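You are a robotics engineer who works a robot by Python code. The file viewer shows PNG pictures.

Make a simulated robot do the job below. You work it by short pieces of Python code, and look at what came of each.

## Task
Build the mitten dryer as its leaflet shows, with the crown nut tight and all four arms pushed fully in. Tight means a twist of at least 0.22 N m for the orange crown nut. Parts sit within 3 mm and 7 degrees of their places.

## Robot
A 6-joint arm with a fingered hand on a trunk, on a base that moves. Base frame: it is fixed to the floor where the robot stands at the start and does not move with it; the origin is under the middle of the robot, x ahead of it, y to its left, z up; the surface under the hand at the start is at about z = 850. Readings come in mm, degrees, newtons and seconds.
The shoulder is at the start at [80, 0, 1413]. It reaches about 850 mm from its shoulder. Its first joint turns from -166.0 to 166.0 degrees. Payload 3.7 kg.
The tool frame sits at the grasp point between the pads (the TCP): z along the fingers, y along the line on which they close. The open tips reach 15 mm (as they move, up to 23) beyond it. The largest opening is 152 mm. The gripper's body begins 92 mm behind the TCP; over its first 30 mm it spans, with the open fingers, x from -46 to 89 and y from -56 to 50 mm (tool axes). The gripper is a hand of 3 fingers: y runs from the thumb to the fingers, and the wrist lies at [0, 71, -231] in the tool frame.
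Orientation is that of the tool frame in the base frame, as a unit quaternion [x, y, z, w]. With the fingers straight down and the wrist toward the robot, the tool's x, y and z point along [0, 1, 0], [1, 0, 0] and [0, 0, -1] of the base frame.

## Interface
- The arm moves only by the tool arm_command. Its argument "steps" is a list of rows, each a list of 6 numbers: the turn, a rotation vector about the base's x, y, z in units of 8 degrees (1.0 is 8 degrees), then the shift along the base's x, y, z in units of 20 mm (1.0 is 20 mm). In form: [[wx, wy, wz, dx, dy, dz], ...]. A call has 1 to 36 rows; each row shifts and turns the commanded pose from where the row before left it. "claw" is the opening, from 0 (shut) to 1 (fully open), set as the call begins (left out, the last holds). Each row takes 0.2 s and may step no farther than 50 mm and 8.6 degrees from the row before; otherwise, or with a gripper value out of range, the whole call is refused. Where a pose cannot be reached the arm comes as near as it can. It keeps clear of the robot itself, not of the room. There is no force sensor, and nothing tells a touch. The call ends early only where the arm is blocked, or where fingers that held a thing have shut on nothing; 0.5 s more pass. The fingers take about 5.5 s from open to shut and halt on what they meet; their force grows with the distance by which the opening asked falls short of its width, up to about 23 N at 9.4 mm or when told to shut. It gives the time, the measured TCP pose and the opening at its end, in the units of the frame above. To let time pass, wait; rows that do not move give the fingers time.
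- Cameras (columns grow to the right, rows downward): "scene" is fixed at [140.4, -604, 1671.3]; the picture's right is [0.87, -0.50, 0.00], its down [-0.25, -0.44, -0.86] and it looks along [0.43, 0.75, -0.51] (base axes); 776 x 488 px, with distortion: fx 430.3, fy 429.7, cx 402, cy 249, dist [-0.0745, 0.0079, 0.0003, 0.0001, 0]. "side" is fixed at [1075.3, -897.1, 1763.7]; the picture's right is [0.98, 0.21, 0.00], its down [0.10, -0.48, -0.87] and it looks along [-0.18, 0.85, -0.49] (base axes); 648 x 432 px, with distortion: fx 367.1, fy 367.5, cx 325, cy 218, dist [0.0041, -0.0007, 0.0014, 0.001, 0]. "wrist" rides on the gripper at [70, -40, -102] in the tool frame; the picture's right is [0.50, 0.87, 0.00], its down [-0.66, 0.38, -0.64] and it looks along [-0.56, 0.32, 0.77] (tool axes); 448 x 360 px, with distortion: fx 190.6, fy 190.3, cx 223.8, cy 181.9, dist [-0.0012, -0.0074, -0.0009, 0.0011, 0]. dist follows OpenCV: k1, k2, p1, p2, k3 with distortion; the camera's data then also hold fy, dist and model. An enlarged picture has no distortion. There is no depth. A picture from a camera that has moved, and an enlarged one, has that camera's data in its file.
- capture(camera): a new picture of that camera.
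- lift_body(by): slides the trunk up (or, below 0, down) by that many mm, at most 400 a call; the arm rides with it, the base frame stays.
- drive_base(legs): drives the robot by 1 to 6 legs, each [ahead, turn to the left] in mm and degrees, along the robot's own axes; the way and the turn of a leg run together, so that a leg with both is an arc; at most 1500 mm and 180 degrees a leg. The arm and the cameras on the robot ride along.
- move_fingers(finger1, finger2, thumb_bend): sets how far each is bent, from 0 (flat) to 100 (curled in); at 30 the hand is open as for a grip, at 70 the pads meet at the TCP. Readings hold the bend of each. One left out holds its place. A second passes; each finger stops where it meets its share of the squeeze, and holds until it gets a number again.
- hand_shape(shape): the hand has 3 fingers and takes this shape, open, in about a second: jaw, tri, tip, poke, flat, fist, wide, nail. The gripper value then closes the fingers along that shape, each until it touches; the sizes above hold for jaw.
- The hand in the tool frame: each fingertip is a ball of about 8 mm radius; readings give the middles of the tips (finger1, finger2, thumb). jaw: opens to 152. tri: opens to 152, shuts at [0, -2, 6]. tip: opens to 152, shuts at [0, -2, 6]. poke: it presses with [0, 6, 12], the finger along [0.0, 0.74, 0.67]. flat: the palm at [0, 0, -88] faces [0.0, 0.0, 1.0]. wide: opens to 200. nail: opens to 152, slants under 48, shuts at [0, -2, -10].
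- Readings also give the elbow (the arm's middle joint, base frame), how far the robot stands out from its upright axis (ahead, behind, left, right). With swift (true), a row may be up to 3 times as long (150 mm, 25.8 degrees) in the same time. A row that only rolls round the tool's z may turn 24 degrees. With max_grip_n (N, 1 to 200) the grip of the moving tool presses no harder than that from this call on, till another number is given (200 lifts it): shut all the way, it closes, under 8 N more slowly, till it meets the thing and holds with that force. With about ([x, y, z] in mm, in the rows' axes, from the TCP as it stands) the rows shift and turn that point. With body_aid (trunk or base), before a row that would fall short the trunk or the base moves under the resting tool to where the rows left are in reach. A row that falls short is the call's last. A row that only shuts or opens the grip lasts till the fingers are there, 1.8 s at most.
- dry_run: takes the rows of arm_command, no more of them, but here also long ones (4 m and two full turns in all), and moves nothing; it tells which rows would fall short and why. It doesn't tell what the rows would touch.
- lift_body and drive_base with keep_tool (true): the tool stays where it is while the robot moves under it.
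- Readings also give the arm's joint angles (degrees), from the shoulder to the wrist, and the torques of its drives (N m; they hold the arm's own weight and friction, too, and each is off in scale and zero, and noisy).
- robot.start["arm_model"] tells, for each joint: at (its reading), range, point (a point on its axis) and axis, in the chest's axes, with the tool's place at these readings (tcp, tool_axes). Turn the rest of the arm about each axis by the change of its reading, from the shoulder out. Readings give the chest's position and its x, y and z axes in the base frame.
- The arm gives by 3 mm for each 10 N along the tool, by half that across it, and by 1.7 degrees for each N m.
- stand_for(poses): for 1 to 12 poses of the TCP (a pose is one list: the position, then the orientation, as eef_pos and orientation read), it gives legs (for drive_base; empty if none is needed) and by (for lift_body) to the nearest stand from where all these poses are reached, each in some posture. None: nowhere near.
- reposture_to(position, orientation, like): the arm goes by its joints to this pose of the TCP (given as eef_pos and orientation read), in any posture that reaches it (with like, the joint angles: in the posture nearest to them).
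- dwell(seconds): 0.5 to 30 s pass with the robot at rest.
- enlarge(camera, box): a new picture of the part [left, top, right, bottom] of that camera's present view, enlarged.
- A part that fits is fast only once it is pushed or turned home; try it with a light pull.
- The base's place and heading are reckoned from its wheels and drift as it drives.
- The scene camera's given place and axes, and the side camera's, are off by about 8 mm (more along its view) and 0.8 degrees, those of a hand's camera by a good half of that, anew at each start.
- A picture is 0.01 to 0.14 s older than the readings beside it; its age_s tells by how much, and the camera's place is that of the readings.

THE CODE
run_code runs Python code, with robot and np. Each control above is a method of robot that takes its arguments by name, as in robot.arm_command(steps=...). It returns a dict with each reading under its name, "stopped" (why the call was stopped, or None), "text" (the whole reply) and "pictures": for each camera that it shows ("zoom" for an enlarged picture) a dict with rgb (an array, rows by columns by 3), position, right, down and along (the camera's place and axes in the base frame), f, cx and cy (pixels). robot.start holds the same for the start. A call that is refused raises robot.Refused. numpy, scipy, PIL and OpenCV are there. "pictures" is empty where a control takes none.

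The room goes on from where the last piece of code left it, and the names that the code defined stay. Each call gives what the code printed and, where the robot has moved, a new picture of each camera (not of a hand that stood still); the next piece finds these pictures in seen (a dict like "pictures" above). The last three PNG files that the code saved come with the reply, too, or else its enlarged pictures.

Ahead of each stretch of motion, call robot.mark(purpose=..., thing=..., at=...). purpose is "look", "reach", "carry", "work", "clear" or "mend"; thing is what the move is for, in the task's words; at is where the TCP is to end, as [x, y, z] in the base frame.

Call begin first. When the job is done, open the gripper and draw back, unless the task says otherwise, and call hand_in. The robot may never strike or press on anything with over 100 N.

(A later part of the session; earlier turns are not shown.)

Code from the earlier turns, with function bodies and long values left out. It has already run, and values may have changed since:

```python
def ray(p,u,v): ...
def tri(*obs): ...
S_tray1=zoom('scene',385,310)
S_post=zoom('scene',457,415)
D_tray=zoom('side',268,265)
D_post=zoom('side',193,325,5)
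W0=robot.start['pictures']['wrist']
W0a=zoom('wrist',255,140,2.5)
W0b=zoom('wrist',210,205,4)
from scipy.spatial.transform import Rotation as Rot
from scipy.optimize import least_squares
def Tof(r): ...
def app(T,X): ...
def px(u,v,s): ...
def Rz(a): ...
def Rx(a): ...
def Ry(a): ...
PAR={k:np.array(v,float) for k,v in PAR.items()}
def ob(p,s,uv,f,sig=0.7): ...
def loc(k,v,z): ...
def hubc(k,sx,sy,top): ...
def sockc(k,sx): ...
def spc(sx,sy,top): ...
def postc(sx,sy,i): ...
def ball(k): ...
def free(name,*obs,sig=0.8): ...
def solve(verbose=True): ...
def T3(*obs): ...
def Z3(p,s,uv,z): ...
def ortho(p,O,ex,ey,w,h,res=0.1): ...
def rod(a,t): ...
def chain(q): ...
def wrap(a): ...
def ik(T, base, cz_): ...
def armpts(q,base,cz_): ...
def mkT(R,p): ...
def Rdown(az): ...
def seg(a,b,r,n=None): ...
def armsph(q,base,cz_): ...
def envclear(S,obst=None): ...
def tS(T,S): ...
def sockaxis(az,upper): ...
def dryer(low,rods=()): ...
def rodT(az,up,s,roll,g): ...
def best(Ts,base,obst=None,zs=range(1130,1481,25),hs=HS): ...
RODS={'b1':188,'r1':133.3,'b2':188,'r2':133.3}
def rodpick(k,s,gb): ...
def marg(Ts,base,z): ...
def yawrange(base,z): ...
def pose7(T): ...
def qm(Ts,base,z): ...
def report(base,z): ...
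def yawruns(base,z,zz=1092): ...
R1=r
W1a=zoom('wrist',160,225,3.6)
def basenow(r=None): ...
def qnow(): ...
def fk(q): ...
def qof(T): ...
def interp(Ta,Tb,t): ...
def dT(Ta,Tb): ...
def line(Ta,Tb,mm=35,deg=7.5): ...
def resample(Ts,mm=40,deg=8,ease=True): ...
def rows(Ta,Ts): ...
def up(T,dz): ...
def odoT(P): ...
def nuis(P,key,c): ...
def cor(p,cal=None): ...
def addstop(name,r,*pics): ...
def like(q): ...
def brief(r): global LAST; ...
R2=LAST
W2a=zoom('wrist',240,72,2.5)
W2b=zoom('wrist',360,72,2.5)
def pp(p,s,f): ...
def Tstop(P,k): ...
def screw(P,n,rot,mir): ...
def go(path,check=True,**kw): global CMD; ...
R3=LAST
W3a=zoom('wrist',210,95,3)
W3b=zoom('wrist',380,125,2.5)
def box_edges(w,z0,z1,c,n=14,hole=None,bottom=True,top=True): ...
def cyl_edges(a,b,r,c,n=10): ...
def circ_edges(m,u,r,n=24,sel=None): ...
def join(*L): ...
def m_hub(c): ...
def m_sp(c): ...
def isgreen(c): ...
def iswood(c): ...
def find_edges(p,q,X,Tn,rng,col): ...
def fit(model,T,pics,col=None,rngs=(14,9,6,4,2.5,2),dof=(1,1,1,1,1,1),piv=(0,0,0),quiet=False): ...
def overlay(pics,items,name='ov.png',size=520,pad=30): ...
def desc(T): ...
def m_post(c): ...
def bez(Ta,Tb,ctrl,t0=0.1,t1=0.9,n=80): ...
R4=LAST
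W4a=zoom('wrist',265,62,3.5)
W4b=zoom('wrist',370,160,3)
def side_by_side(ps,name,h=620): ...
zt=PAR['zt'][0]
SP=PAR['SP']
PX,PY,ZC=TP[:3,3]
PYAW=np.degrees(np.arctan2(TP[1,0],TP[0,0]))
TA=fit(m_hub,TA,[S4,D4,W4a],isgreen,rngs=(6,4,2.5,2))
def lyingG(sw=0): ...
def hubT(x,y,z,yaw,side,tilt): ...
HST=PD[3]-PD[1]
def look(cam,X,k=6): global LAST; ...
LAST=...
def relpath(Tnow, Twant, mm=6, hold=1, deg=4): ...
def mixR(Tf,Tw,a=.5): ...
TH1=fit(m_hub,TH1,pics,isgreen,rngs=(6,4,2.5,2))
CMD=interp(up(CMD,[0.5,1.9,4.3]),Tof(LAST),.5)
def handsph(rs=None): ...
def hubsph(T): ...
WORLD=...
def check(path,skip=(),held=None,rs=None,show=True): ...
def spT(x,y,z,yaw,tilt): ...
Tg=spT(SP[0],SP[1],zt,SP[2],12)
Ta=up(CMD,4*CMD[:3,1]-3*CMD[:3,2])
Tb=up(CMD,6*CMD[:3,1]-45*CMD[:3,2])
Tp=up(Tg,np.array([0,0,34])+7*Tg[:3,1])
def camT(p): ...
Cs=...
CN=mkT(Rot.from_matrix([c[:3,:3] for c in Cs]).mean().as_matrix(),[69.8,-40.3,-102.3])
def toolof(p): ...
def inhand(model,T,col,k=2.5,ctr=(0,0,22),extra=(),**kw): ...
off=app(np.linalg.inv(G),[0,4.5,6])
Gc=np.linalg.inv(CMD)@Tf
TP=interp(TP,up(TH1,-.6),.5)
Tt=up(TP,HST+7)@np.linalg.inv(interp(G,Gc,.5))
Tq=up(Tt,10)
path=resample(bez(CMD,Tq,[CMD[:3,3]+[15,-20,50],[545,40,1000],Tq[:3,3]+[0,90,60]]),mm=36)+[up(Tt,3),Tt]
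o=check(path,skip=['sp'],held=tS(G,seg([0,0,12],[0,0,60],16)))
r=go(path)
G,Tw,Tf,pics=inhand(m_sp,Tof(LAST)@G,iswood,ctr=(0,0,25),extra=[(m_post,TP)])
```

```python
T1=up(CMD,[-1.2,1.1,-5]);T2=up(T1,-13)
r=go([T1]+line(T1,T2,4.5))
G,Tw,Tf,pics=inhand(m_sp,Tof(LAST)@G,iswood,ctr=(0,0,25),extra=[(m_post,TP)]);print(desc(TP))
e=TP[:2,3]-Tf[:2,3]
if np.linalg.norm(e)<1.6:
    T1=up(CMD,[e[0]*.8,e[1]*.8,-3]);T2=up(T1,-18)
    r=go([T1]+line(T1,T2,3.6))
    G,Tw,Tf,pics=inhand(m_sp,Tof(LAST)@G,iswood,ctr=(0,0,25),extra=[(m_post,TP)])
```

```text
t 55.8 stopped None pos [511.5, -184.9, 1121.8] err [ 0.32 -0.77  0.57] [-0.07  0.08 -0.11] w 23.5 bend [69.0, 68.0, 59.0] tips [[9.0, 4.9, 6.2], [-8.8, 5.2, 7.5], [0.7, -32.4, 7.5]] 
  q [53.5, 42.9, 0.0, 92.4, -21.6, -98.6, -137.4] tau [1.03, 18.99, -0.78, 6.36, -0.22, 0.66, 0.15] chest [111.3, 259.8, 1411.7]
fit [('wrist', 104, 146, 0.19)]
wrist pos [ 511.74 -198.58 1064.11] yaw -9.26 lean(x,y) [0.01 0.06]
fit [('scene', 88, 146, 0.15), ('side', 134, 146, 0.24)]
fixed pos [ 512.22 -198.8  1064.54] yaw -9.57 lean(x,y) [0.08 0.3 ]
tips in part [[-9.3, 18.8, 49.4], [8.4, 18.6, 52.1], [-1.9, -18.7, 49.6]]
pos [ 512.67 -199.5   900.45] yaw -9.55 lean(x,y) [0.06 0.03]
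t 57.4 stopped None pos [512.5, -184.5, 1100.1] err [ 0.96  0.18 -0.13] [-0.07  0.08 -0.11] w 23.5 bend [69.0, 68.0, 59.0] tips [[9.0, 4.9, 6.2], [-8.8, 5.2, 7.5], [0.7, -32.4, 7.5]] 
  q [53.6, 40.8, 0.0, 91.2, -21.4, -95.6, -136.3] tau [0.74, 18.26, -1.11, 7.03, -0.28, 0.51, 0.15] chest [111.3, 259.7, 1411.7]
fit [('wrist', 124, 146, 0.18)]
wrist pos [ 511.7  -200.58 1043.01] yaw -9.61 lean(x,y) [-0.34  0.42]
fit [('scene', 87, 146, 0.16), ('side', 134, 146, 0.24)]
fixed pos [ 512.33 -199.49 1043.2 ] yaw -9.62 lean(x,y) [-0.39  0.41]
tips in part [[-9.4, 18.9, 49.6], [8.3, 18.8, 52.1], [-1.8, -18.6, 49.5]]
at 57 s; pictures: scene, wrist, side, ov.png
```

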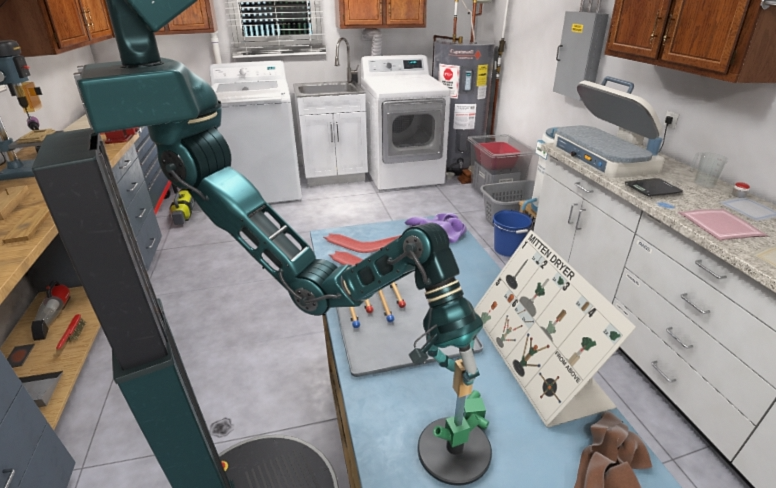

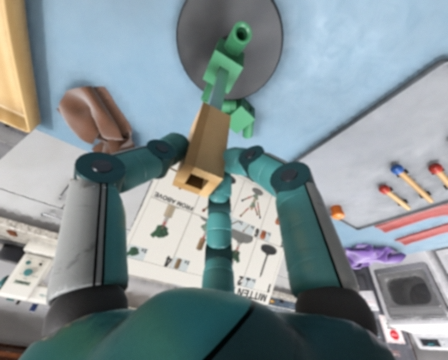

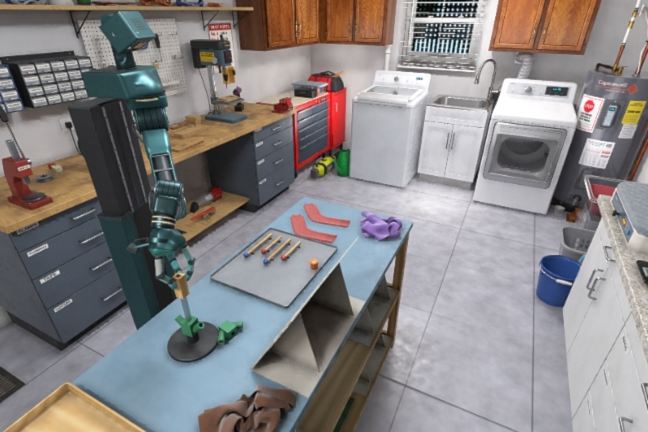

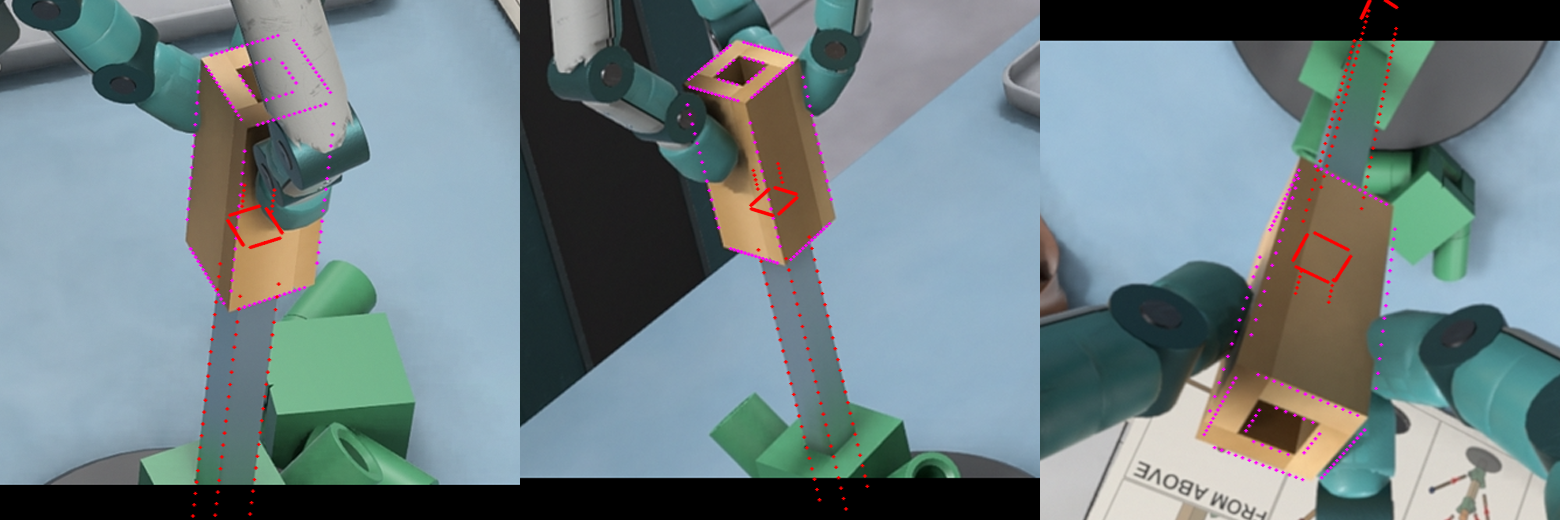

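```python
r=go(resample(line(CMD,up(CMD,[0.4,-0.3,-96.5]),2),mm=12))
robot.mark(purpose='clear',thing='wooden spacer',at=[float(x) for x in CMD[:3,3]+[0,10,100]])
r=robot.move_fingers(finger1=50,finger2=50,thumb_bend=50);brief(r)
TS=up(TP,46);c=app(TS,[0,0,35]);pics=[look('scene',c),look('side',c)]
TS=fit(m_sp,TS,pics,iswood,rngs=(6,4,2.5,2));print(desc(TS));overlay(pics,[(m_sp,TS)])
WORLD['sp']=seg([PX,PY,957],[PX,PY,1004],16)
def lyingG(rot=0,zc=15.,yh=2.):
    R=np.stack([np.cross([0,0,-1.],[0,-1.,0]),[0,0,-1.],[0,-1.,0]],1)@Rz(rot);return mkT(R,np.array([0,yh,zc])-R@[0,0,6])
b,z0=basenow()
for rot in (0,120,-120):
    print('rot',rot,app(lyingG(rot),np.array([[29,17,6],[-29,17,6],[0,-34,6]])).round().tolist())
    for z in (1200,1240,1280,1320,1360,1410):
        l=[]
        for T in [TA@lyingG(rot),up(TA@lyingG(rot),70),mkT(Rz(PYAW+90),[PX,PY,1085])@lyingG(rot),mkT(Rz(PYAW+90),[PX,PY,1010])@lyingG(rot)]:
            s=ik(T,b,z);l.append((s[0][0].round().astype(int).tolist(),round(s[0][1]),round(envclear(armsph(s[0][0],b,z)))) if s else None)
        print(z,l)
```

```text
t 59.6 stopped None pos [512.2, -185.3, 1002.0] err [ 0.26 -0.32 -1.73] [-0.08  0.08  0.  ] w 23.4 bend [69.0, 68.0, 59.0] tips [[9.0, 4.9, 6.2], [-8.8, 5.2, 7.5], [0.7, -32.4, 7.5]] 
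  q [53.6, 33.3, 0.0, 82.5, -21.6, -80.6, -130.4] tau [0.09, 16.25, -0.74, 6.9, -0.23, 0.32, 0.11] chest [111.4, 259.4, 1411.7]
t 60.9 stopped None pos [512.0, -184.8, 1002.1] err [ 0.06  0.18 -1.63] [-0.07  0.08 -0.11] w 45.9 bend [63.0, 63.0, 50.0] tips [[19.1, 11.2, 4.5], [-20.1, 11.1, 4.8], [0.1, -47.0, 5.7]] 
  q [53.6, 33.2, 0.0, 82.6, -21.6, -80.6, -130.4] tau [0.34, 17.02, -0.87, 7.46, -0.34, 0.53, 0.14] chest [111.2, 259.8, 1411.7]
fit [('scene', 80, 146, 0.18), ('side', 120, 146, 0.24)]
pos [ 512.45 -199.47  945.9 ] yaw -10.15 lean(x,y) [-0.07 -0.25]
rot 0 [[-29.0, 2.0, -2.0], [29.0, 2.0, -2.0], [0.0, 2.0, 49.0]]
1200 [([49, 46, 78, 15, -87, 161], 11, 93), ([49, 53, 81, 15, -96, 163], 9, 125), ([80, 28, 95, 119, -54, 106], 45, 21), ([80, 24, 85, 126, -62, 92], 38, 7)]
1240 [([49, 43, 75, 15, -81, 159], 13, 119), ([49, 49, 80, 15, -91, 162], 10, 145), ([80, 26, 90, 123, -58, 98], 41, 53), ([80, 23, 78, 129, -67, 85], 35, 31)]
1280 [([49, 41, 70, 16, -74, 157], 15, 149), ([49, 45, 78, 15, -85, 160], 12, 169), ([80, 24, 84, 126, -63, 91], 38, 85), ([80, 23, 69, 132, -73, 78], 32, 58)]
1320 [([49, 39, 64, 17, -67, 155], 17, 174), ([49, 42, 74, 15, -79, 158], 14, 196), ([80, 23, 77, 129, -68, 84], 35, 109), ([80, 25, 57, 133, -80, 70], 31, 69)]
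1360 [([49, 39, 56, 18, -59, 152], 20, 200), ([49, 40, 69, 16, -72, 157], 15, 227), ([80, 23, 67, 132, -74, 77], 32, 137), ([80, 29, 40, 134, -88, 61], 16, 69)]
1410 [([49, 41, 41, 21, -46, 147], 17, 221), ([49, 39, 61, 17, -63, 154], 18, 256), ([80, 26, 52, 134, -82, 67], 30, 144), None]
rot 120 [[29.0, 2.0, -2.0], [0.0, 2.0, 49.0], [-29.0, 2.0, -2.0]]
1200 [([39, 65, 38, -41, -109, -86], 6, 173), ([39, 69, 43, -44, -117, -93], -2, 208), ([76, 32, 117, 28, -82, -81], 30, 34), ([76, 23, 112, 30, -69, -88], 35, 4)]
1240 [([39, 64, 29, -39, -103, -80], 6, 173), ([39, 66, 41, -42, -113, -89], 2, 208), ([76, 27, 115, 29, -75, -85], 32, 56), ([76, 19, 108, 32, -63, -92], 39, 34)]
1280 [None, ([39, 64, 36, -40, -108, -84], 7, 208), ([76, 22, 112, 30, -69, -88], 35, 83), ([76, 16, 103, 34, -56, -97], 44, 67)]
1320 [None, ([39, 65, 26, -39, -101, -78], 3, 208), ([76, 19, 108, 32, -62, -93], 39, 113), ([76, 14, 97, 38, -50, -103], 45, 103)]
1360 [None, None, ([76, 16, 103, 35, -55, -98], 44, 146), ([76, 13, 90, 43, -43, -111], 38, 130)]
1410 [None, None, ([76, 14, 95, 40, -47, -106], 42, 190), ([76, 13, 79, 53, -36, -124], 31, 164)]
rot -120 [[-0.0, 2.0, 49.0], [-29.0, 2.0, -2.0], [29.0, 2.0, -2.0]]
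1200 [None, None, ([82, 46, 86, 87, -115, 14], 0, 92), ([82, 40, 81, 82, -114, 2], 1, 64)]
1240 [None, None, ([82, 42, 84, 84, -115, 8], 0, 116), ([82, 37, 76, 79, -113, -6], 2, 94)]
1280 [None, None, ([82, 39, 80, 81, -114, 1], 1, 143), ([82, 35, 70, 76, -111, -14], 4, 122)]
1320 [None, None, ([82, 37, 76, 78, -113, -7], 2, 173), ([82, 35, 63, 73, -109, -22], 6, 147)]
1360 [None, None, ([82, 35, 70, 75, -111, -15], 4, 200), ([82, 36, 53, 70, -106, -31], 9, 175)]
1410 [None, None, ([82, 35, 59, 72, -108, -25], 7, 232), ([82, 41, 31, 66, -100, -47], 7, 175)]
at 61 s; pictures: scene, wrist, side, ov.png
```

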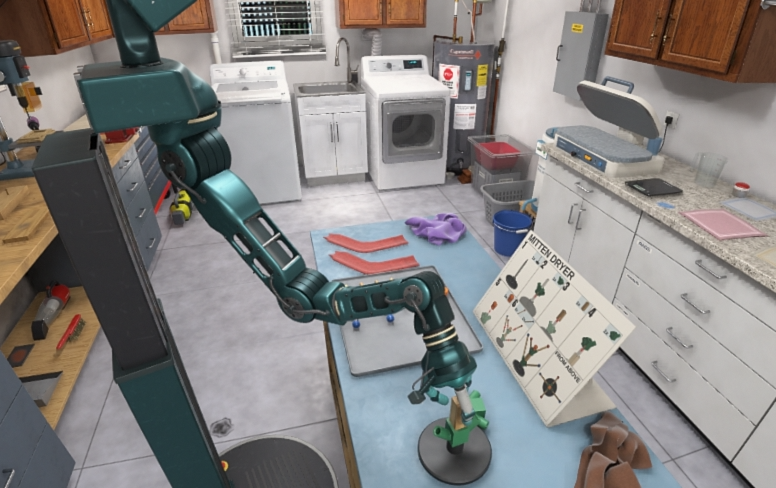

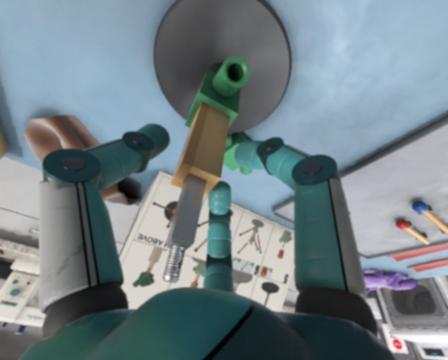

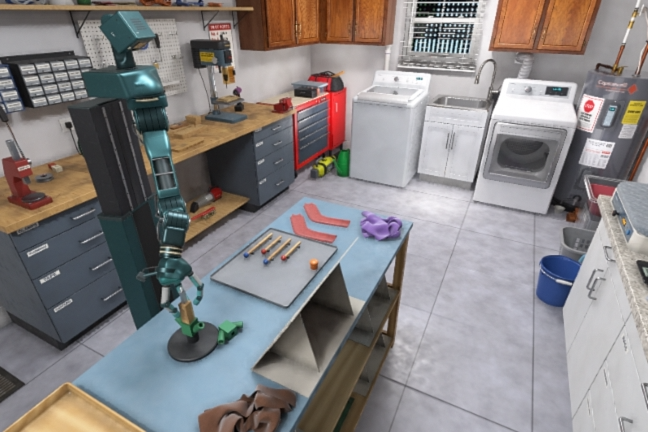

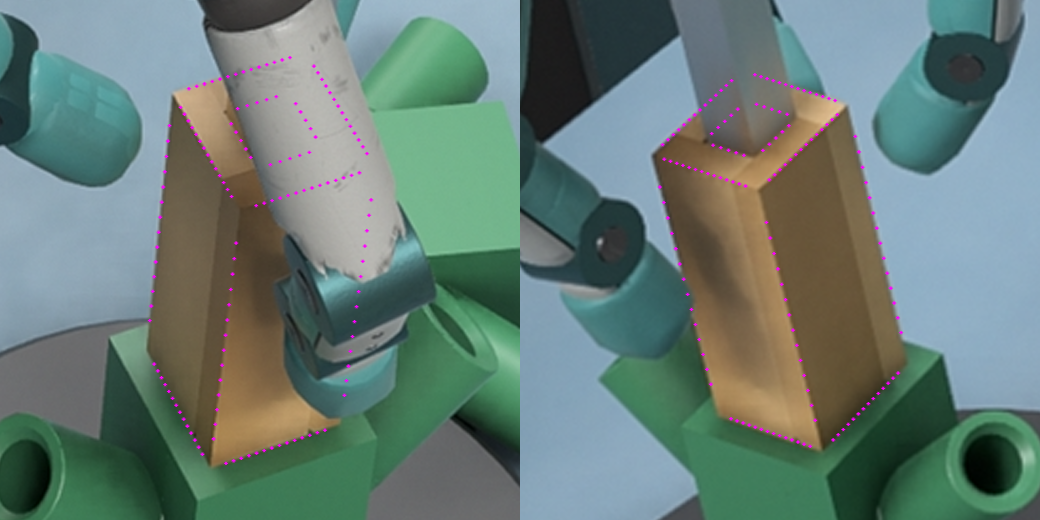

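```python
Wn=dict(W0);Wn.pop('old');Wn.pop('_R',None);Wn['position']=CN[:3,3];Wn['right'],Wn['down'],Wn['along']=CN[:3,:3].T
for rt,k1,k2 in [(84,(65,163),(80,114)),(61.3,(56,163),(117,130)),(47,(71,163),(137,138)),(42.4,(83,163),(150,142)),(32.4,(100,166),(160,146)),(23,(112,168),(172,151))]:
    l=[]
    for uv,x in ((k1,9.3),(k2,8.5)):
        o,d=ray(cor(Wn),*uv);l.append((o+d*(x-o[0])/d[0])[1:])
    print(rt,l)
# base plate: top circle
def plate_res(x):
    out=[]
    for p,s,uvs in [(S_post,2,[(333,850),(345,750),(440,598),(1163,930),(1100,720),(700,504)]),(D_post,2,[(580,774),(399,660),(903,540),(720,402),(760,724),(480,755)])]:
        for uv in uvs: out.append(np.linalg.norm(Z3(p,s,uv,x[0])[:2]-[PX,PY])-x[1])
    return out
s=least_squares(plate_res,[862,72]);print(s.x,np.round(s.fun,1))
c=app(TA,[0,0,22]);pics=[look('scene',c),look('side',c)]
TA2=fit(m_hub,TA,pics[1:],isgreen,rngs=(4,2.5,2),dof=(1,0,1,0,1,0));print(dT(TA,TA2))
print('hub1 corner in lying-hub frame',app(np.linalg.inv(TA)@TH1,[17.9,17.9,20]),'post',app(np.linalg.inv(TA),[PX,PY,868]))
for lean in (0,4,7,10):
  for laz in (36,66):
    T=TA@lyingG(120,yh=1.5);c=app(T,[0,0,6]);R=rod(Rz(laz+90)[:,0],lean);T=mkT(R,c-R@c)@T
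    print(lean,laz,app(np.linalg.inv(TA)@T,np.array([[29,17,6],[-29,17,6],[0,-34,6]])).round(1).tolist(),[(z,[round(s[0][1]) if s else None for s in (ik(T,b,z),ik(up(T,25),b,z))]) for z in (1190,1210,1230,1250,1270)])
```

```text
84 [array([-69.66, -48.03]), array([-82.34, -13.84])]
61.3 [array([-71.77, -49.54]), array([-64.88, -13.41])]
47 [array([-68.19, -46.98]), array([-54.78, -12.61])]
42.4 [array([-65.11, -44.77]), array([-48.13, -10.98])]
32.4 [array([-59.62, -42.99]), array([-42.49, -10.51])]
23 [array([-55.5 , -41.58]), array([-35.37, -10.12])]
[864.96  74.91] [-0.2  0.2  0.7 -0.6 -0.1  0.7 -0.2 -0.5  1.1 -0.9  0.3 -0.7]
fit [('side', 157, 194, 0.29)]
(array([ 0.  ,  0.  , -0.17]), array([ 0.32, -0.06,  0.  ]))
hub1 corner in lying-hub frame [-64.85  53.77 -24.79] post [-86.59   0.85 -38.41]
0 36 [[29.2, 1.5, -1.6], [0.2, 1.5, 48.6], [-29.4, 1.5, -2.0]] [(1190, [4, 1]), (1210, [7, 4]), (1230, [8, 6]), (1250, [3, 9]), (1270, [None, 4])]
0 66 [[29.2, 1.5, -1.6], [0.2, 1.5, 48.6], [-29.4, 1.5, -2.0]] [(1190, [4, 1]), (1210, [7, 4]), (1230, [8, 6]), (1250, [3, 9]), (1270, [None, 4])]
4 36 [[29.2, 0.3, -1.6], [0.2, 0.3, 48.6], [-29.4, 3.9, -2.0]] [(1190, [6, 3]), (1210, [6, 5]), (1230, [2, 7]), (1250, [None, 3]), (1270, [None, None])]
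4 66 [[29.1, -0.5, -1.6], [0.2, 1.5, 48.6], [-29.4, 3.6, -2.0]] [(1190, [4, 1]), (1210, [6, 3]), (1230, [9, 6]), (1250, [6, 9]), (1270, [None, 7])]
7 36 [[29.1, -0.6, -1.7], [0.1, -0.6, 48.6], [-29.2, 5.6, -1.9]] [(1190, [5, 4]), (1210, [1, 6]), (1230, [None, 2]), (1250, [None, None]), (1270, [None, None])]
7 66 [[29.0, -2.1, -1.6], [0.2, 1.5, 48.6], [-29.2, 5.1, -2.0]] [(1190, [4, 1]), (1210, [6, 3]), (1230, [9, 6]), (1250, [7, 8]), (1270, [2, 8])]
10 36 [[29.0, -1.5, -1.8], [0.0, -1.5, 48.5], [-29.0, 7.4, -1.7]] [(1190, [None, 4]), (1210, [None, 1]), (1230, [None, None]), (1250, [None, None]), (1270, [None, None])]
10 66 [[28.8, -3.6, -1.6], [0.2, 1.5, 48.6], [-29.0, 6.6, -2.0]] [(1190, [4, 2]), (1210, [6, 3]), (1230, [9, 6]), (1250, [8, 8]), (1270, [2, 9])]
at 61 s; pictures: 160_zoom.png, 161_zoom.png
```

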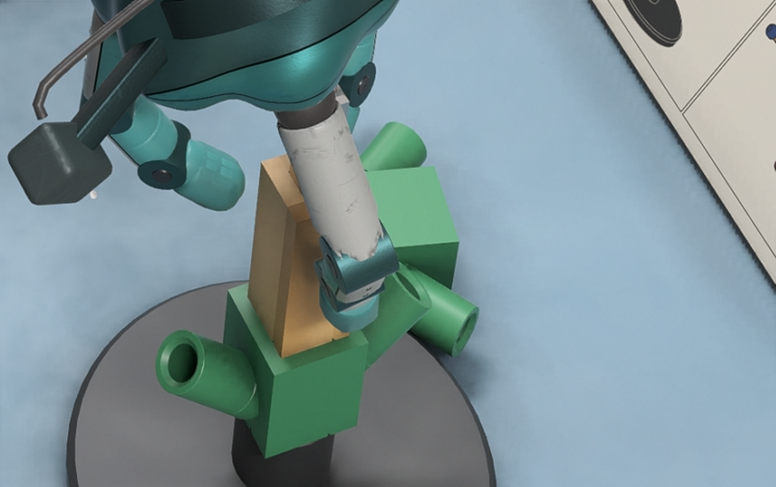

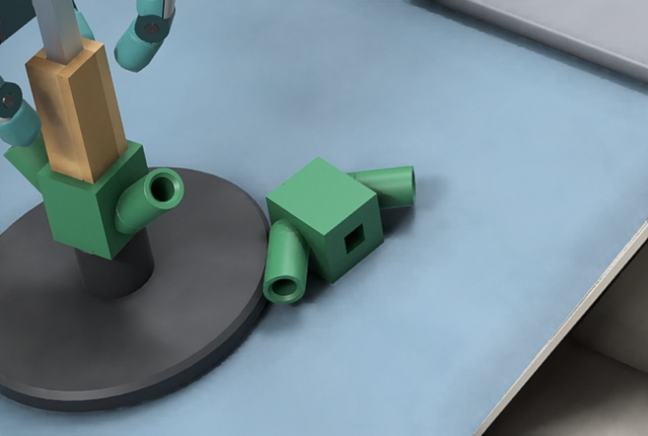

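```python
TA=TA2;CMD=interp(CMD,Tof(LAST),.5)
T=TA@lyingG(120,zc=16.5,yh=2.0);c=app(T,[0,0,6]);R=rod(Rz(66+90)[:,0],10);Tg=mkT(R,c-R@c)@T
Tp=up(Tg,167+36)
T1=up(CMD,np.array([0,0,22])-9*CMD[:3,1]);T2=up(T1,np.array([0,0,60])-3*CMD[:3,1])
path=resample([CMD]+line(CMD,T1,3)+line(T1,T2,3)+bez(T2,Tp,[T2[:3,3]+[0,0,45],Tp[:3,3]+[-25,-15,45]],t0=.2,t1=1),mm=30)
o=check(path,rs=(43,43,43))
d=robot.dry_run(steps=rows(CMD,path));print(d['text'])
if min(x[0] for x in o)>1 and 'every row' in d['text']:
    robot.mark(purpose='mend',thing='fallen green hub, to be the upper hub',at=[float(x) for x in Tg[:3,3]])
    r=go(path,claw=0.46)
    print(np.abs(dT(CMD,Tof(r))[1]).max())
```

```text
[(33, 8, 'sp'), (30, 19, 'sp'), (26, 22, 'post'), (22, 26, 'post'), (18, 31, 'post'), (15, 31, 'post'), (13, 30, 'post'), (10, 29, 'post'), (8, 30, 'post'), (6, 33, 'post'), (5, 39, 'post'), (6, 43, 'post')]
every row is in reach
fingertips at the last pose, as now bent (base frame): [[596.0, -122.0, 1071.0], [619.0, -153.0, 1074.0], [560.0, -170.0, 1080.0]]
t 63.9 stopped None pos [599.2, -142.1, 1080.1] err [ 0.6  -0.36  1.58] [-0.19  0.23  0.32] w 68.3 bend [52.0, 52.0, 52.0] tips [[37.2, 20.8, 7.6], [-36.5, 20.8, 7.3], [0.1, -42.6, 6.2]] 
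  q [35.3, 61.8, 0.0, 38.9, -50.1, -108.2, -81.6] tau [1.01, 21.94, -1.45, 7.32, -0.67, -0.12, 0.08] chest [111.1, 259.8, 1411.7]
1.580758948947505
at 64 s; pictures: scene, wrist, side
```

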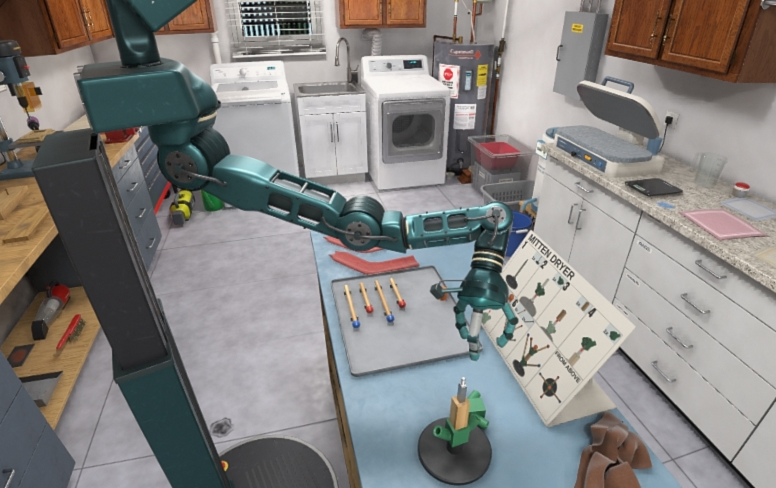

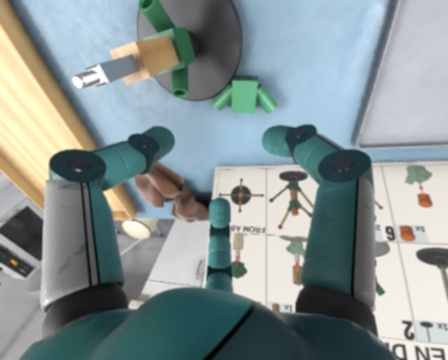

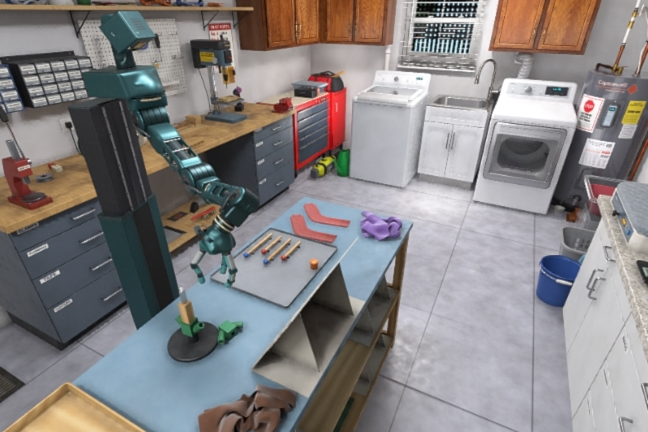

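```python
hs=handsph()
for dz in (0,-60,-120,-167,-203):
    S=tS(up(CMD,dz),hs);print(dz,round(envclear(S)),{k:round((np.linalg.norm(S[:,None,:3]-o[None,:,:3],axis=2)-S[:,None,3]-o[None,:,3]).min()) for k,o in WORLD.items() if k in('post','sp','hub1','hub2')})
r=robot.lift_body(by=-167);CMD=up(CMD,-167);brief(r)
G,Tw,Tf,pics=inhand(m_hub,TA,isgreen)
print('at grasp',app(np.linalg.inv(Tw)@up(toolof(pics[2]),-36),LAST['fingertips']))
```

```text
0 191 {'post': 44, 'hub1': 124, 'hub2': 172, 'sp': 71}
-60 157 {'post': 26, 'hub1': 68, 'hub2': 113, 'sp': 37}
-120 97 {'post': 25, 'hub1': 24, 'hub2': 55, 'sp': 18}
-167 50 {'post': 25, 'hub1': 14, 'hub2': 17, 'sp': 18}
-203 14 {'post': 25, 'hub1': 10, 'hub2': 4, 'sp': 24}
t 66.5 stopped None pos [600.7, -143.1, 914.5] err [ 2.1  -1.36  2.98] [-0.09  0.18  0.32] w 68.3 bend [52.0, 52.0, 52.0] tips [[37.2, 20.8, 7.6], [-36.5, 20.8, 7.3], [0.1, -42.6, 6.2]] 
  q [35.4, 62.0, 0.0, 38.6, -50.0, -108.1, -81.7] tau [0.55, 21.95, -1.2, 6.57, -0.71, 0.02, 0.1] chest [111.3, 261.2, 1245.4]
fit [('wrist', 106, 150, 0.23)]
wrist pos [ 581.98 -135.6   869.61] yaw 65.78 lean(x,y) [ 52.25 -23.5 ]
fit [('scene', 44, 150, 0.25), ('side', 132, 194, 0.26)]
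fixed pos [ 582.86 -135.49  867.44] yaw 65.91 lean(x,y) [ 52.3  -23.39]
tips in part [[34.7, 32.7, -3.8], [-1.3, 38.7, 60.2], [-37.5, 46.0, -3.0]]
at grasp [[ 35.12  -3.33  -4.07]
 [ -0.88   2.73  59.95]
 [-37.12  10.05  -3.24]]
at 66 s; pictures: scene, wrist, side, ov.png
```

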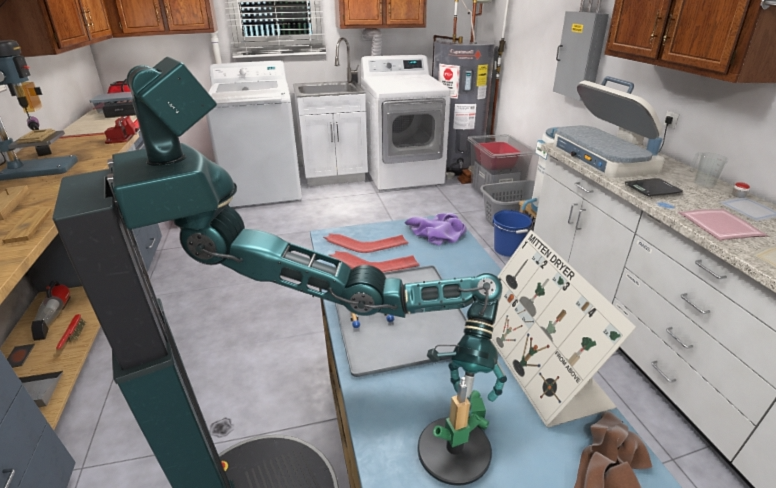

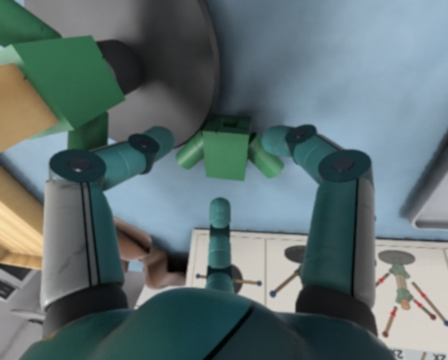

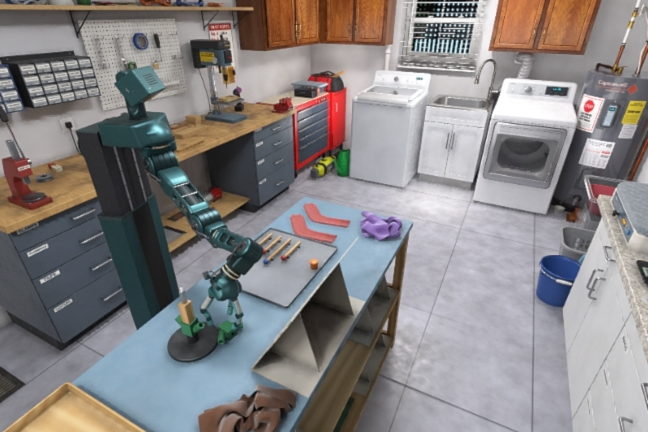

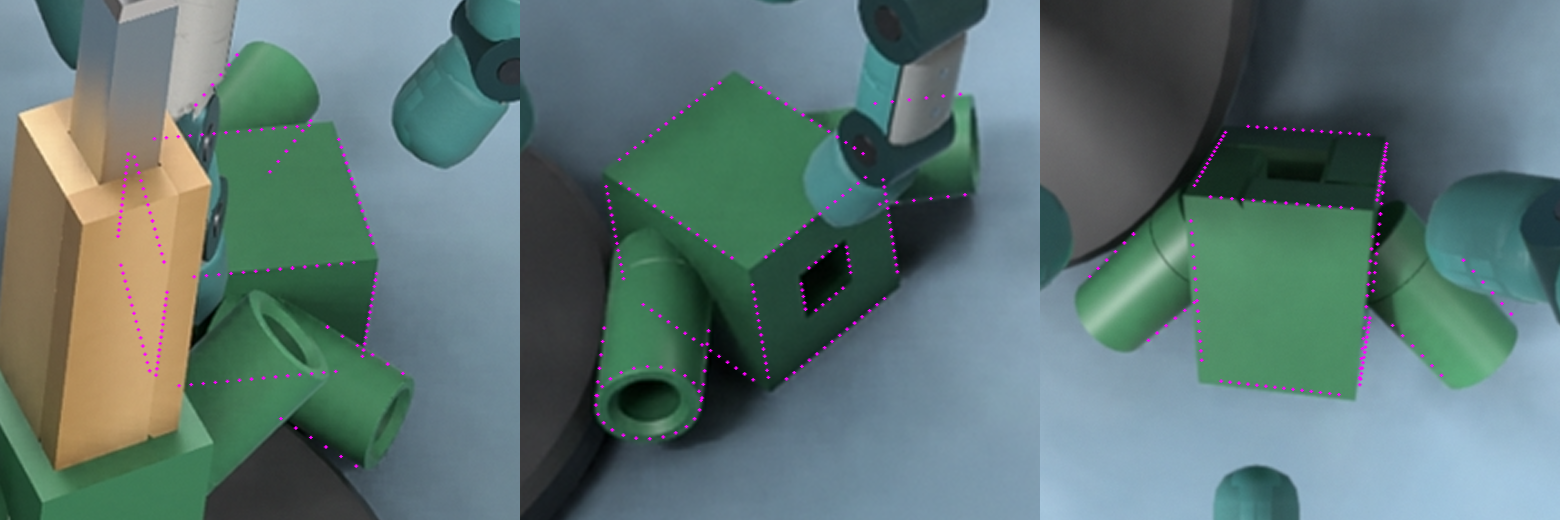

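```python
T1=up(CMD,np.array([0,0,-37.3])+0.8*TA[:3,0]-0.4*TA[:3,2])
r=go(resample(line(CMD,T1,2),mm=13))
r=go([CMD],claw=0.0,max_grip_n=14)
r=go([CMD,CMD])
G,Tw,Tf,pics=inhand(m_hub,TA,isgreen,k=3)
```

```text
t 67.9 stopped None pos [599.1, -141.1, 876.4] err [ 0.53 -0.25  2.18] [0.06 0.22 0.21] w 68.3 bend [52.0, 52.0, 52.0] tips [[37.2, 20.8, 7.6], [-36.5, 20.8, 7.3], [0.1, -42.6, 6.2]] 
  q [35.3, 62.0, 0.0, 30.4, -48.3, -102.8, -75.1] tau [0.15, 22.02, -1.12, 7.26, -0.85, -0.27, 0.04] chest [111.6, 261.1, 1245.3]
t 69.6 stopped None pos [598.9, -141.1, 876.1] err [ 0.33 -0.25  1.88] [0.06 0.22 0.21] w 46.9 bend [59.0, 58.0, 58.0] tips [[26.6, 15.4, 4.9], [-26.6, 15.7, 5.8], [0.2, -29.4, 5.1]] 
  q [35.3, 62.0, 0.0, 30.4, -48.3, -102.8, -75.1] tau [-0.43, 22.56, -0.98, 7.11, -0.97, -0.26, 0.01] chest [111.6, 261.1, 1245.3]
t 70.1 stopped None pos [599.0, -141.1, 876.1] err [ 0.43 -0.25  1.88] [0.06 0.22 0.21] w 45.5 bend [59.0, 58.0, 58.0] tips [[25.6, 14.9, 5.8], [-26.6, 15.7, 5.8], [0.2, -29.4, 5.1]] 
  q [35.3, 62.0, 0.0, 30.4, -48.3, -102.8, -75.1] tau [0.29, 23.07, -1.25, 7.18, -0.96, -0.24, -0.06] chest [111.7, 261.1, 1245.3]
fit [('wrist', 79, 150, 0.49)]
wrist pos [ 581.45 -136.04  868.28] yaw 65.81 lean(x,y) [ 52.25 -23.48]
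fit [('scene', 55, 150, 0.29), ('side', 91, 194, 0.29)]
fixed pos [ 582.34 -135.2   868.6 ] yaw 66.59 lean(x,y) [ 52.58 -22.76]
tips in part [[26.2, -2.3, 2.4], [1.3, 1.3, 48.2], [-23.9, 7.6, 2.6]]
at 70 s; pictures: scene, wrist, side, ov.png
```

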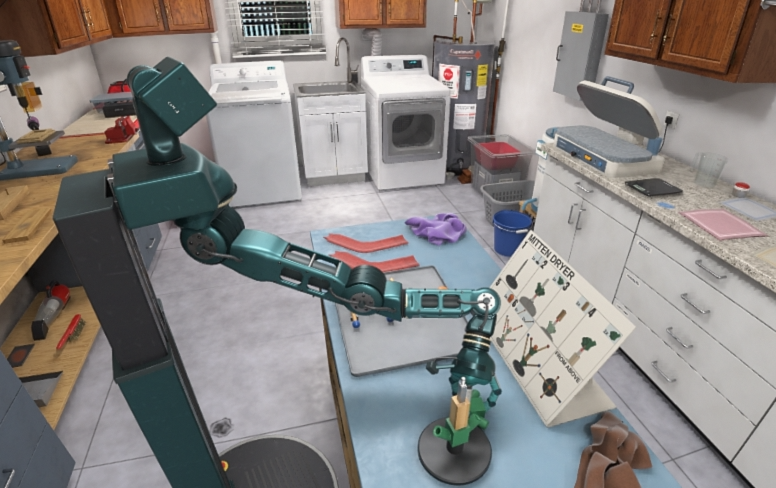

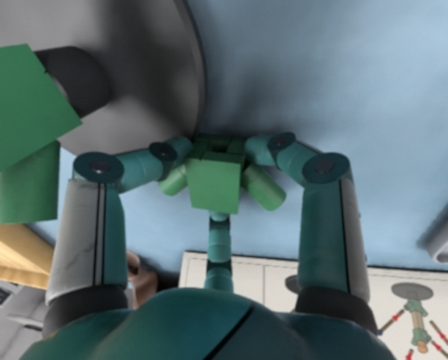

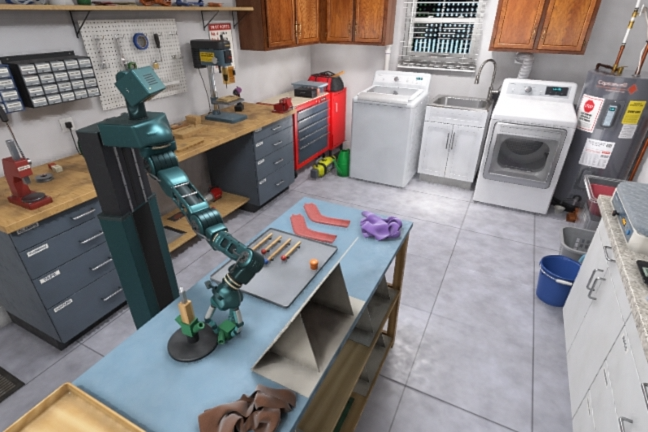

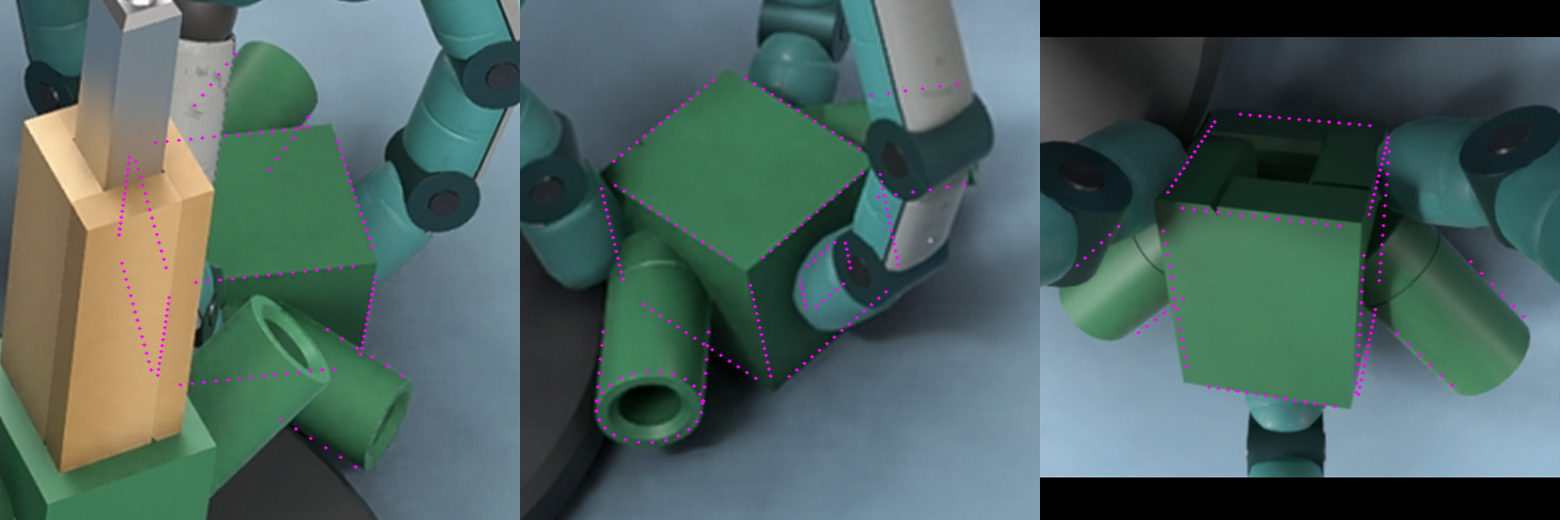

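```python
r=go([up(CMD,[0.5,0.5,2]),up(CMD,[1.5,1.5,6]),up(CMD,[2.5,3,10]),up(CMD,[3,4,13])])
T0_=up(Tf,[3,4,13])
pw=look('wrist',app(T0_,[0,0,22]),3)
for a in (0,-4,-8,4): print(a,dT(T0_,fit(m_hub,T0_@mkT(Rz(a),[0,0,0]),[pw],isgreen)))
G,Tw,Tf,pics=inhand(m_hub,T0_,isgreen,k=3,rngs=(14,14,9,9,6,4,2.5,2))
print(dT(TA,Tw),dT(TA,Tf))
```

```text
t 71.4 stopped None pos [601.5, -137.3, 887.9] err [-0.07 -0.45  0.68] [0.06 0.22 0.21] w 45.5 bend [59.0, 58.0, 58.0] tips [[26.4, 15.2, 5.0], [-26.6, 15.7, 5.8], [0.2, -29.4, 5.1]] 
  q [34.9, 61.7, 0.0, 33.8, -48.8, -105.1, -77.2] tau [0.59, 23.09, -0.48, 7.48, -0.93, -0.15, 0.05] chest [111.6, 261.0, 1245.3]
fit [('wrist', 85, 150, 0.24)]
0 (array([-0.74, -0.48, -0.43]), array([-1.05, -0.73, -0.39]))
fit [('wrist', 85, 150, 0.23)]
-4 (array([-0.69, -0.48, -0.41]), array([-1.07, -0.73, -0.37]))
fit [('wrist', 59, 122, 0.27)]
-8 (array([-2.58,  0.48, -1.86]), array([-0.79, -0.62, -0.7 ]))
fit [('wrist', 59, 122, 0.3)]
4 (array([-2.54,  0.48, -1.84]), array([-0.81, -0.61, -0.68]))
fit [('wrist', 72, 150, 0.42)]
wrist pos [ 584.76 -132.08  880.44] yaw 64.03 lean(x,y) [ 51.51 -25.08]
fit [('scene', 43, 150, 0.48), ('side', 103, 194, 0.24)]
fixed pos [ 584.74 -132.28  881.14] yaw 66.47 lean(x,y) [ 52.53 -22.88]
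tips in part [[26.5, -0.8, 1.4], [2.2, 1.9, 48.4], [-24.7, 6.5, 3.7]]
(array([-1.89,  0.54, -1.76]), array([ 1.59,  3.85, 12.9 ])) (array([ 2.07, -0.63,  0.68]), array([ 1.57,  3.65, 13.6 ]))
at 71 s; pictures: scene, wrist, side, ov.png
```

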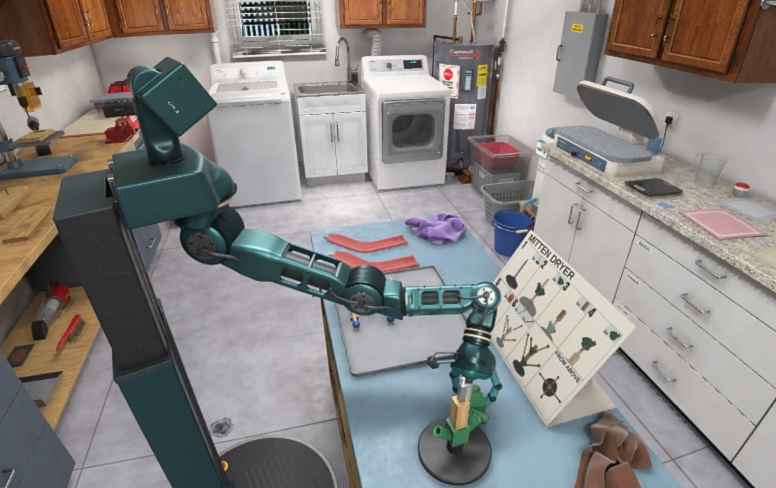

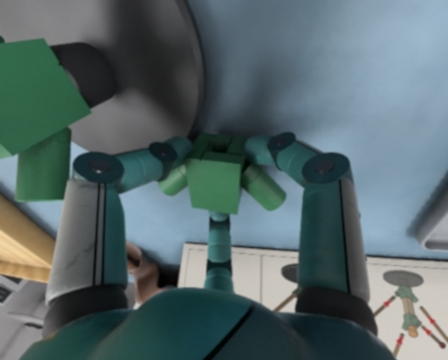

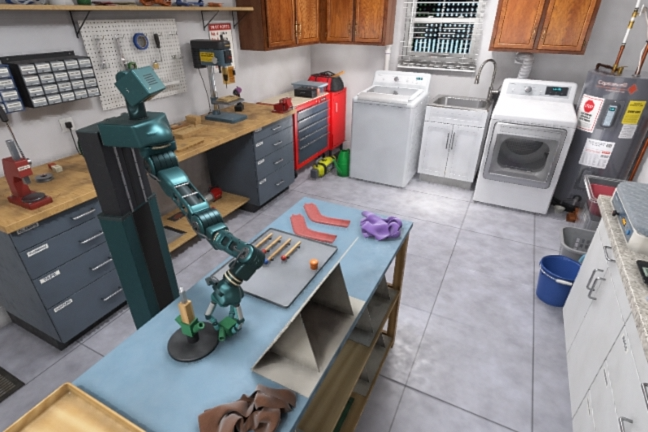

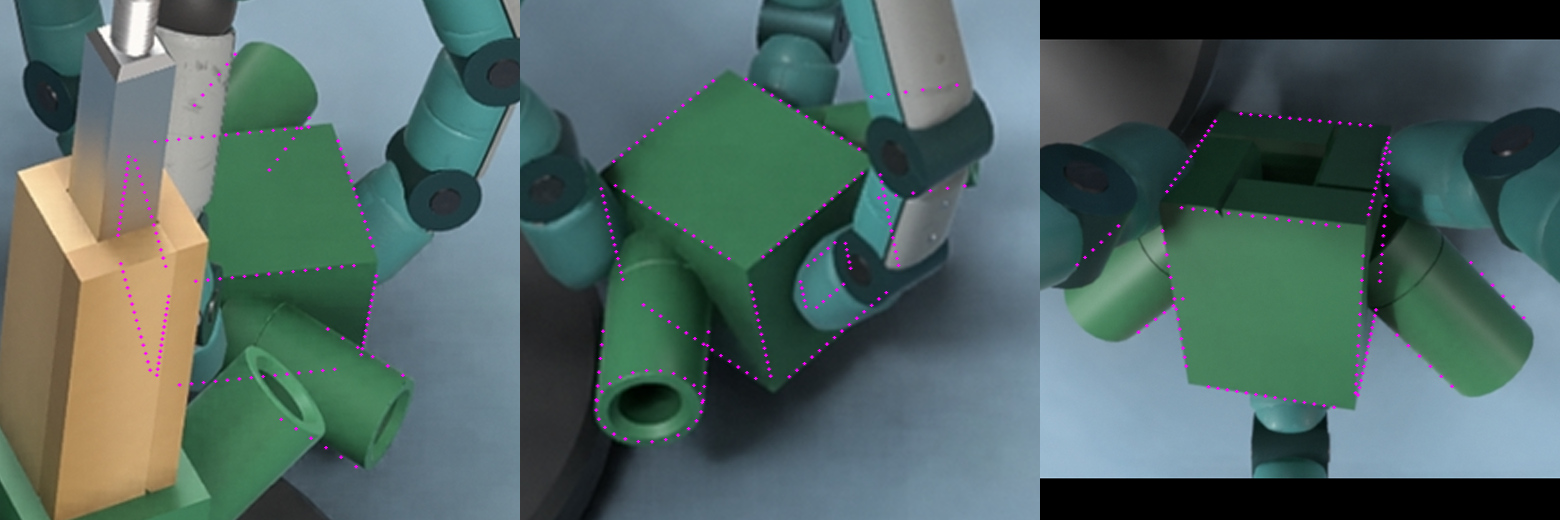

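```python
G=np.linalg.inv(Tof(LAST))@Tf
NUT=(T3((S_tray1,2,(1462,250)),(D_tray,2,(1199,398)))[0]+T3((S_tray1,2,(1456,335)),(D_tray,2,(1199,468)))[0])[:2]/2;print(NUT)
b,z0=basenow()
for z in (1340,1365,1385,1400,1420,1450,1478):
    print(z,[a for a in range(90,270,5) if marg([mkT(Rdown(a),[*NUT,882])],b,z)>3],yawruns(b,z,1090))
```

```text
[793.21 248.98]
1340 [130, 135, 140, 145, 150, 155, 160, 165, 170, 190, 195, 200, 205, 210, 215, 220, 225] [(45, 111), (138, 204)]
1365 [145, 150, 155, 160, 165, 170, 190, 195, 200, 205, 210, 215] [(39, 111), (138, 210)]
1385 [155, 160, 165, 170, 190, 195, 200] [(33, 111), (138, 216)]
1400 [] [(30, 114), (138, 219)]
1420 [] [(9, 9), (18, 114), (138, 231), (240, 240)]
1450 [] [(15, 114), (135, 234)]
1478 [] [(21, 114), (135, 228)]
at 71 s; pictures: none, as the robot has not moved
```

```python
TU=TP@mkT(Rz(90),[0,0,0])
robot.mark(purpose='carry',thing='upper green hub',at=[float(x) for x in (up(TU,115)@np.linalg.inv(G))[:3,3]])
r=robot.lift_body(by=120);CMD=up(CMD,120);brief(r);CMD=interp(CMD,Tof(LAST),.6)
Tt=up(TU,HST+8)@np.linalg.inv(G);Tq=up(Tt,12)
path=resample(bez(CMD,Tq,[CMD[:3,3]+[15,35,50],[590,-125,1140],Tq[:3,3]+[10,15,35]],t0=0,t1=.95),mm=30,deg=7.5)+[up(Tt,4),Tt]
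o=check(path,skip=['hub2'],held=hubsph(G))
d=robot.dry_run(steps=rows(CMD,path));print(d['text'])
if min(x[0] for x in o)>1 and 'every row' in d['text'] and min(x[1] for x in o[:-3])>12:
    r=go(path)
    c=app(CMD@G,[0,0,15]);pics=[look('scene',c),look('side',c),look('wrist',c,2.6)]
    Tf=fit(m_hub,Tof(LAST)@G,pics[:2],isgreen);print(desc(Tf));Tw=fit(m_hub,Tf,pics[2:],isgreen,rngs=(6,4,2.5,2));print(desc(Tw));print(desc(TU));overlay(pics,[(m_hub,Tf),(m_post,TP)])
```

```text
t 73.5 stopped None pos [600.4, -138.0, 1007.4] err [-1.17 -1.15  0.18] [-0.04  0.27  0.21] w 45.5 bend [59.0, 59.0, 58.0] tips [[25.1, 14.5, 4.9], [-26.2, 15.1, 5.3], [0.2, -29.4, 5.1]] 
  q [34.9, 61.5, 0.0, 33.8, -48.8, -105.1, -77.2] tau [0.14, 23.58, -1.15, 7.48, -0.99, -0.28, 0.04] chest [111.9, 259.9, 1365.8]
[(7, 41, 'post'), (3, 47, 'post'), (1, 50, 'post'), (0, 51, 'post'), (1, 50, 'post'), (3, 47, 'post'), (6, 44, 'post'), (10, 40, 'post'), (15, 36, 'post'), (22, 32, 'post'), (26, 29, 'post'), (26, 26, 'post'), (29, 25, 'post'), (33, 25, 'post'), (35, 19, 'post'), (37, 12, 'post'), (37, 8, 'post')]
every row is in reach
fingertips at the last pose, as now bent (base frame): [[521.0, -175.0, 1087.0], [511.0, -199.0, 1131.0], [502.0, -222.0, 1087.0]]
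at 73 s; pictures: scene, wrist, side
```

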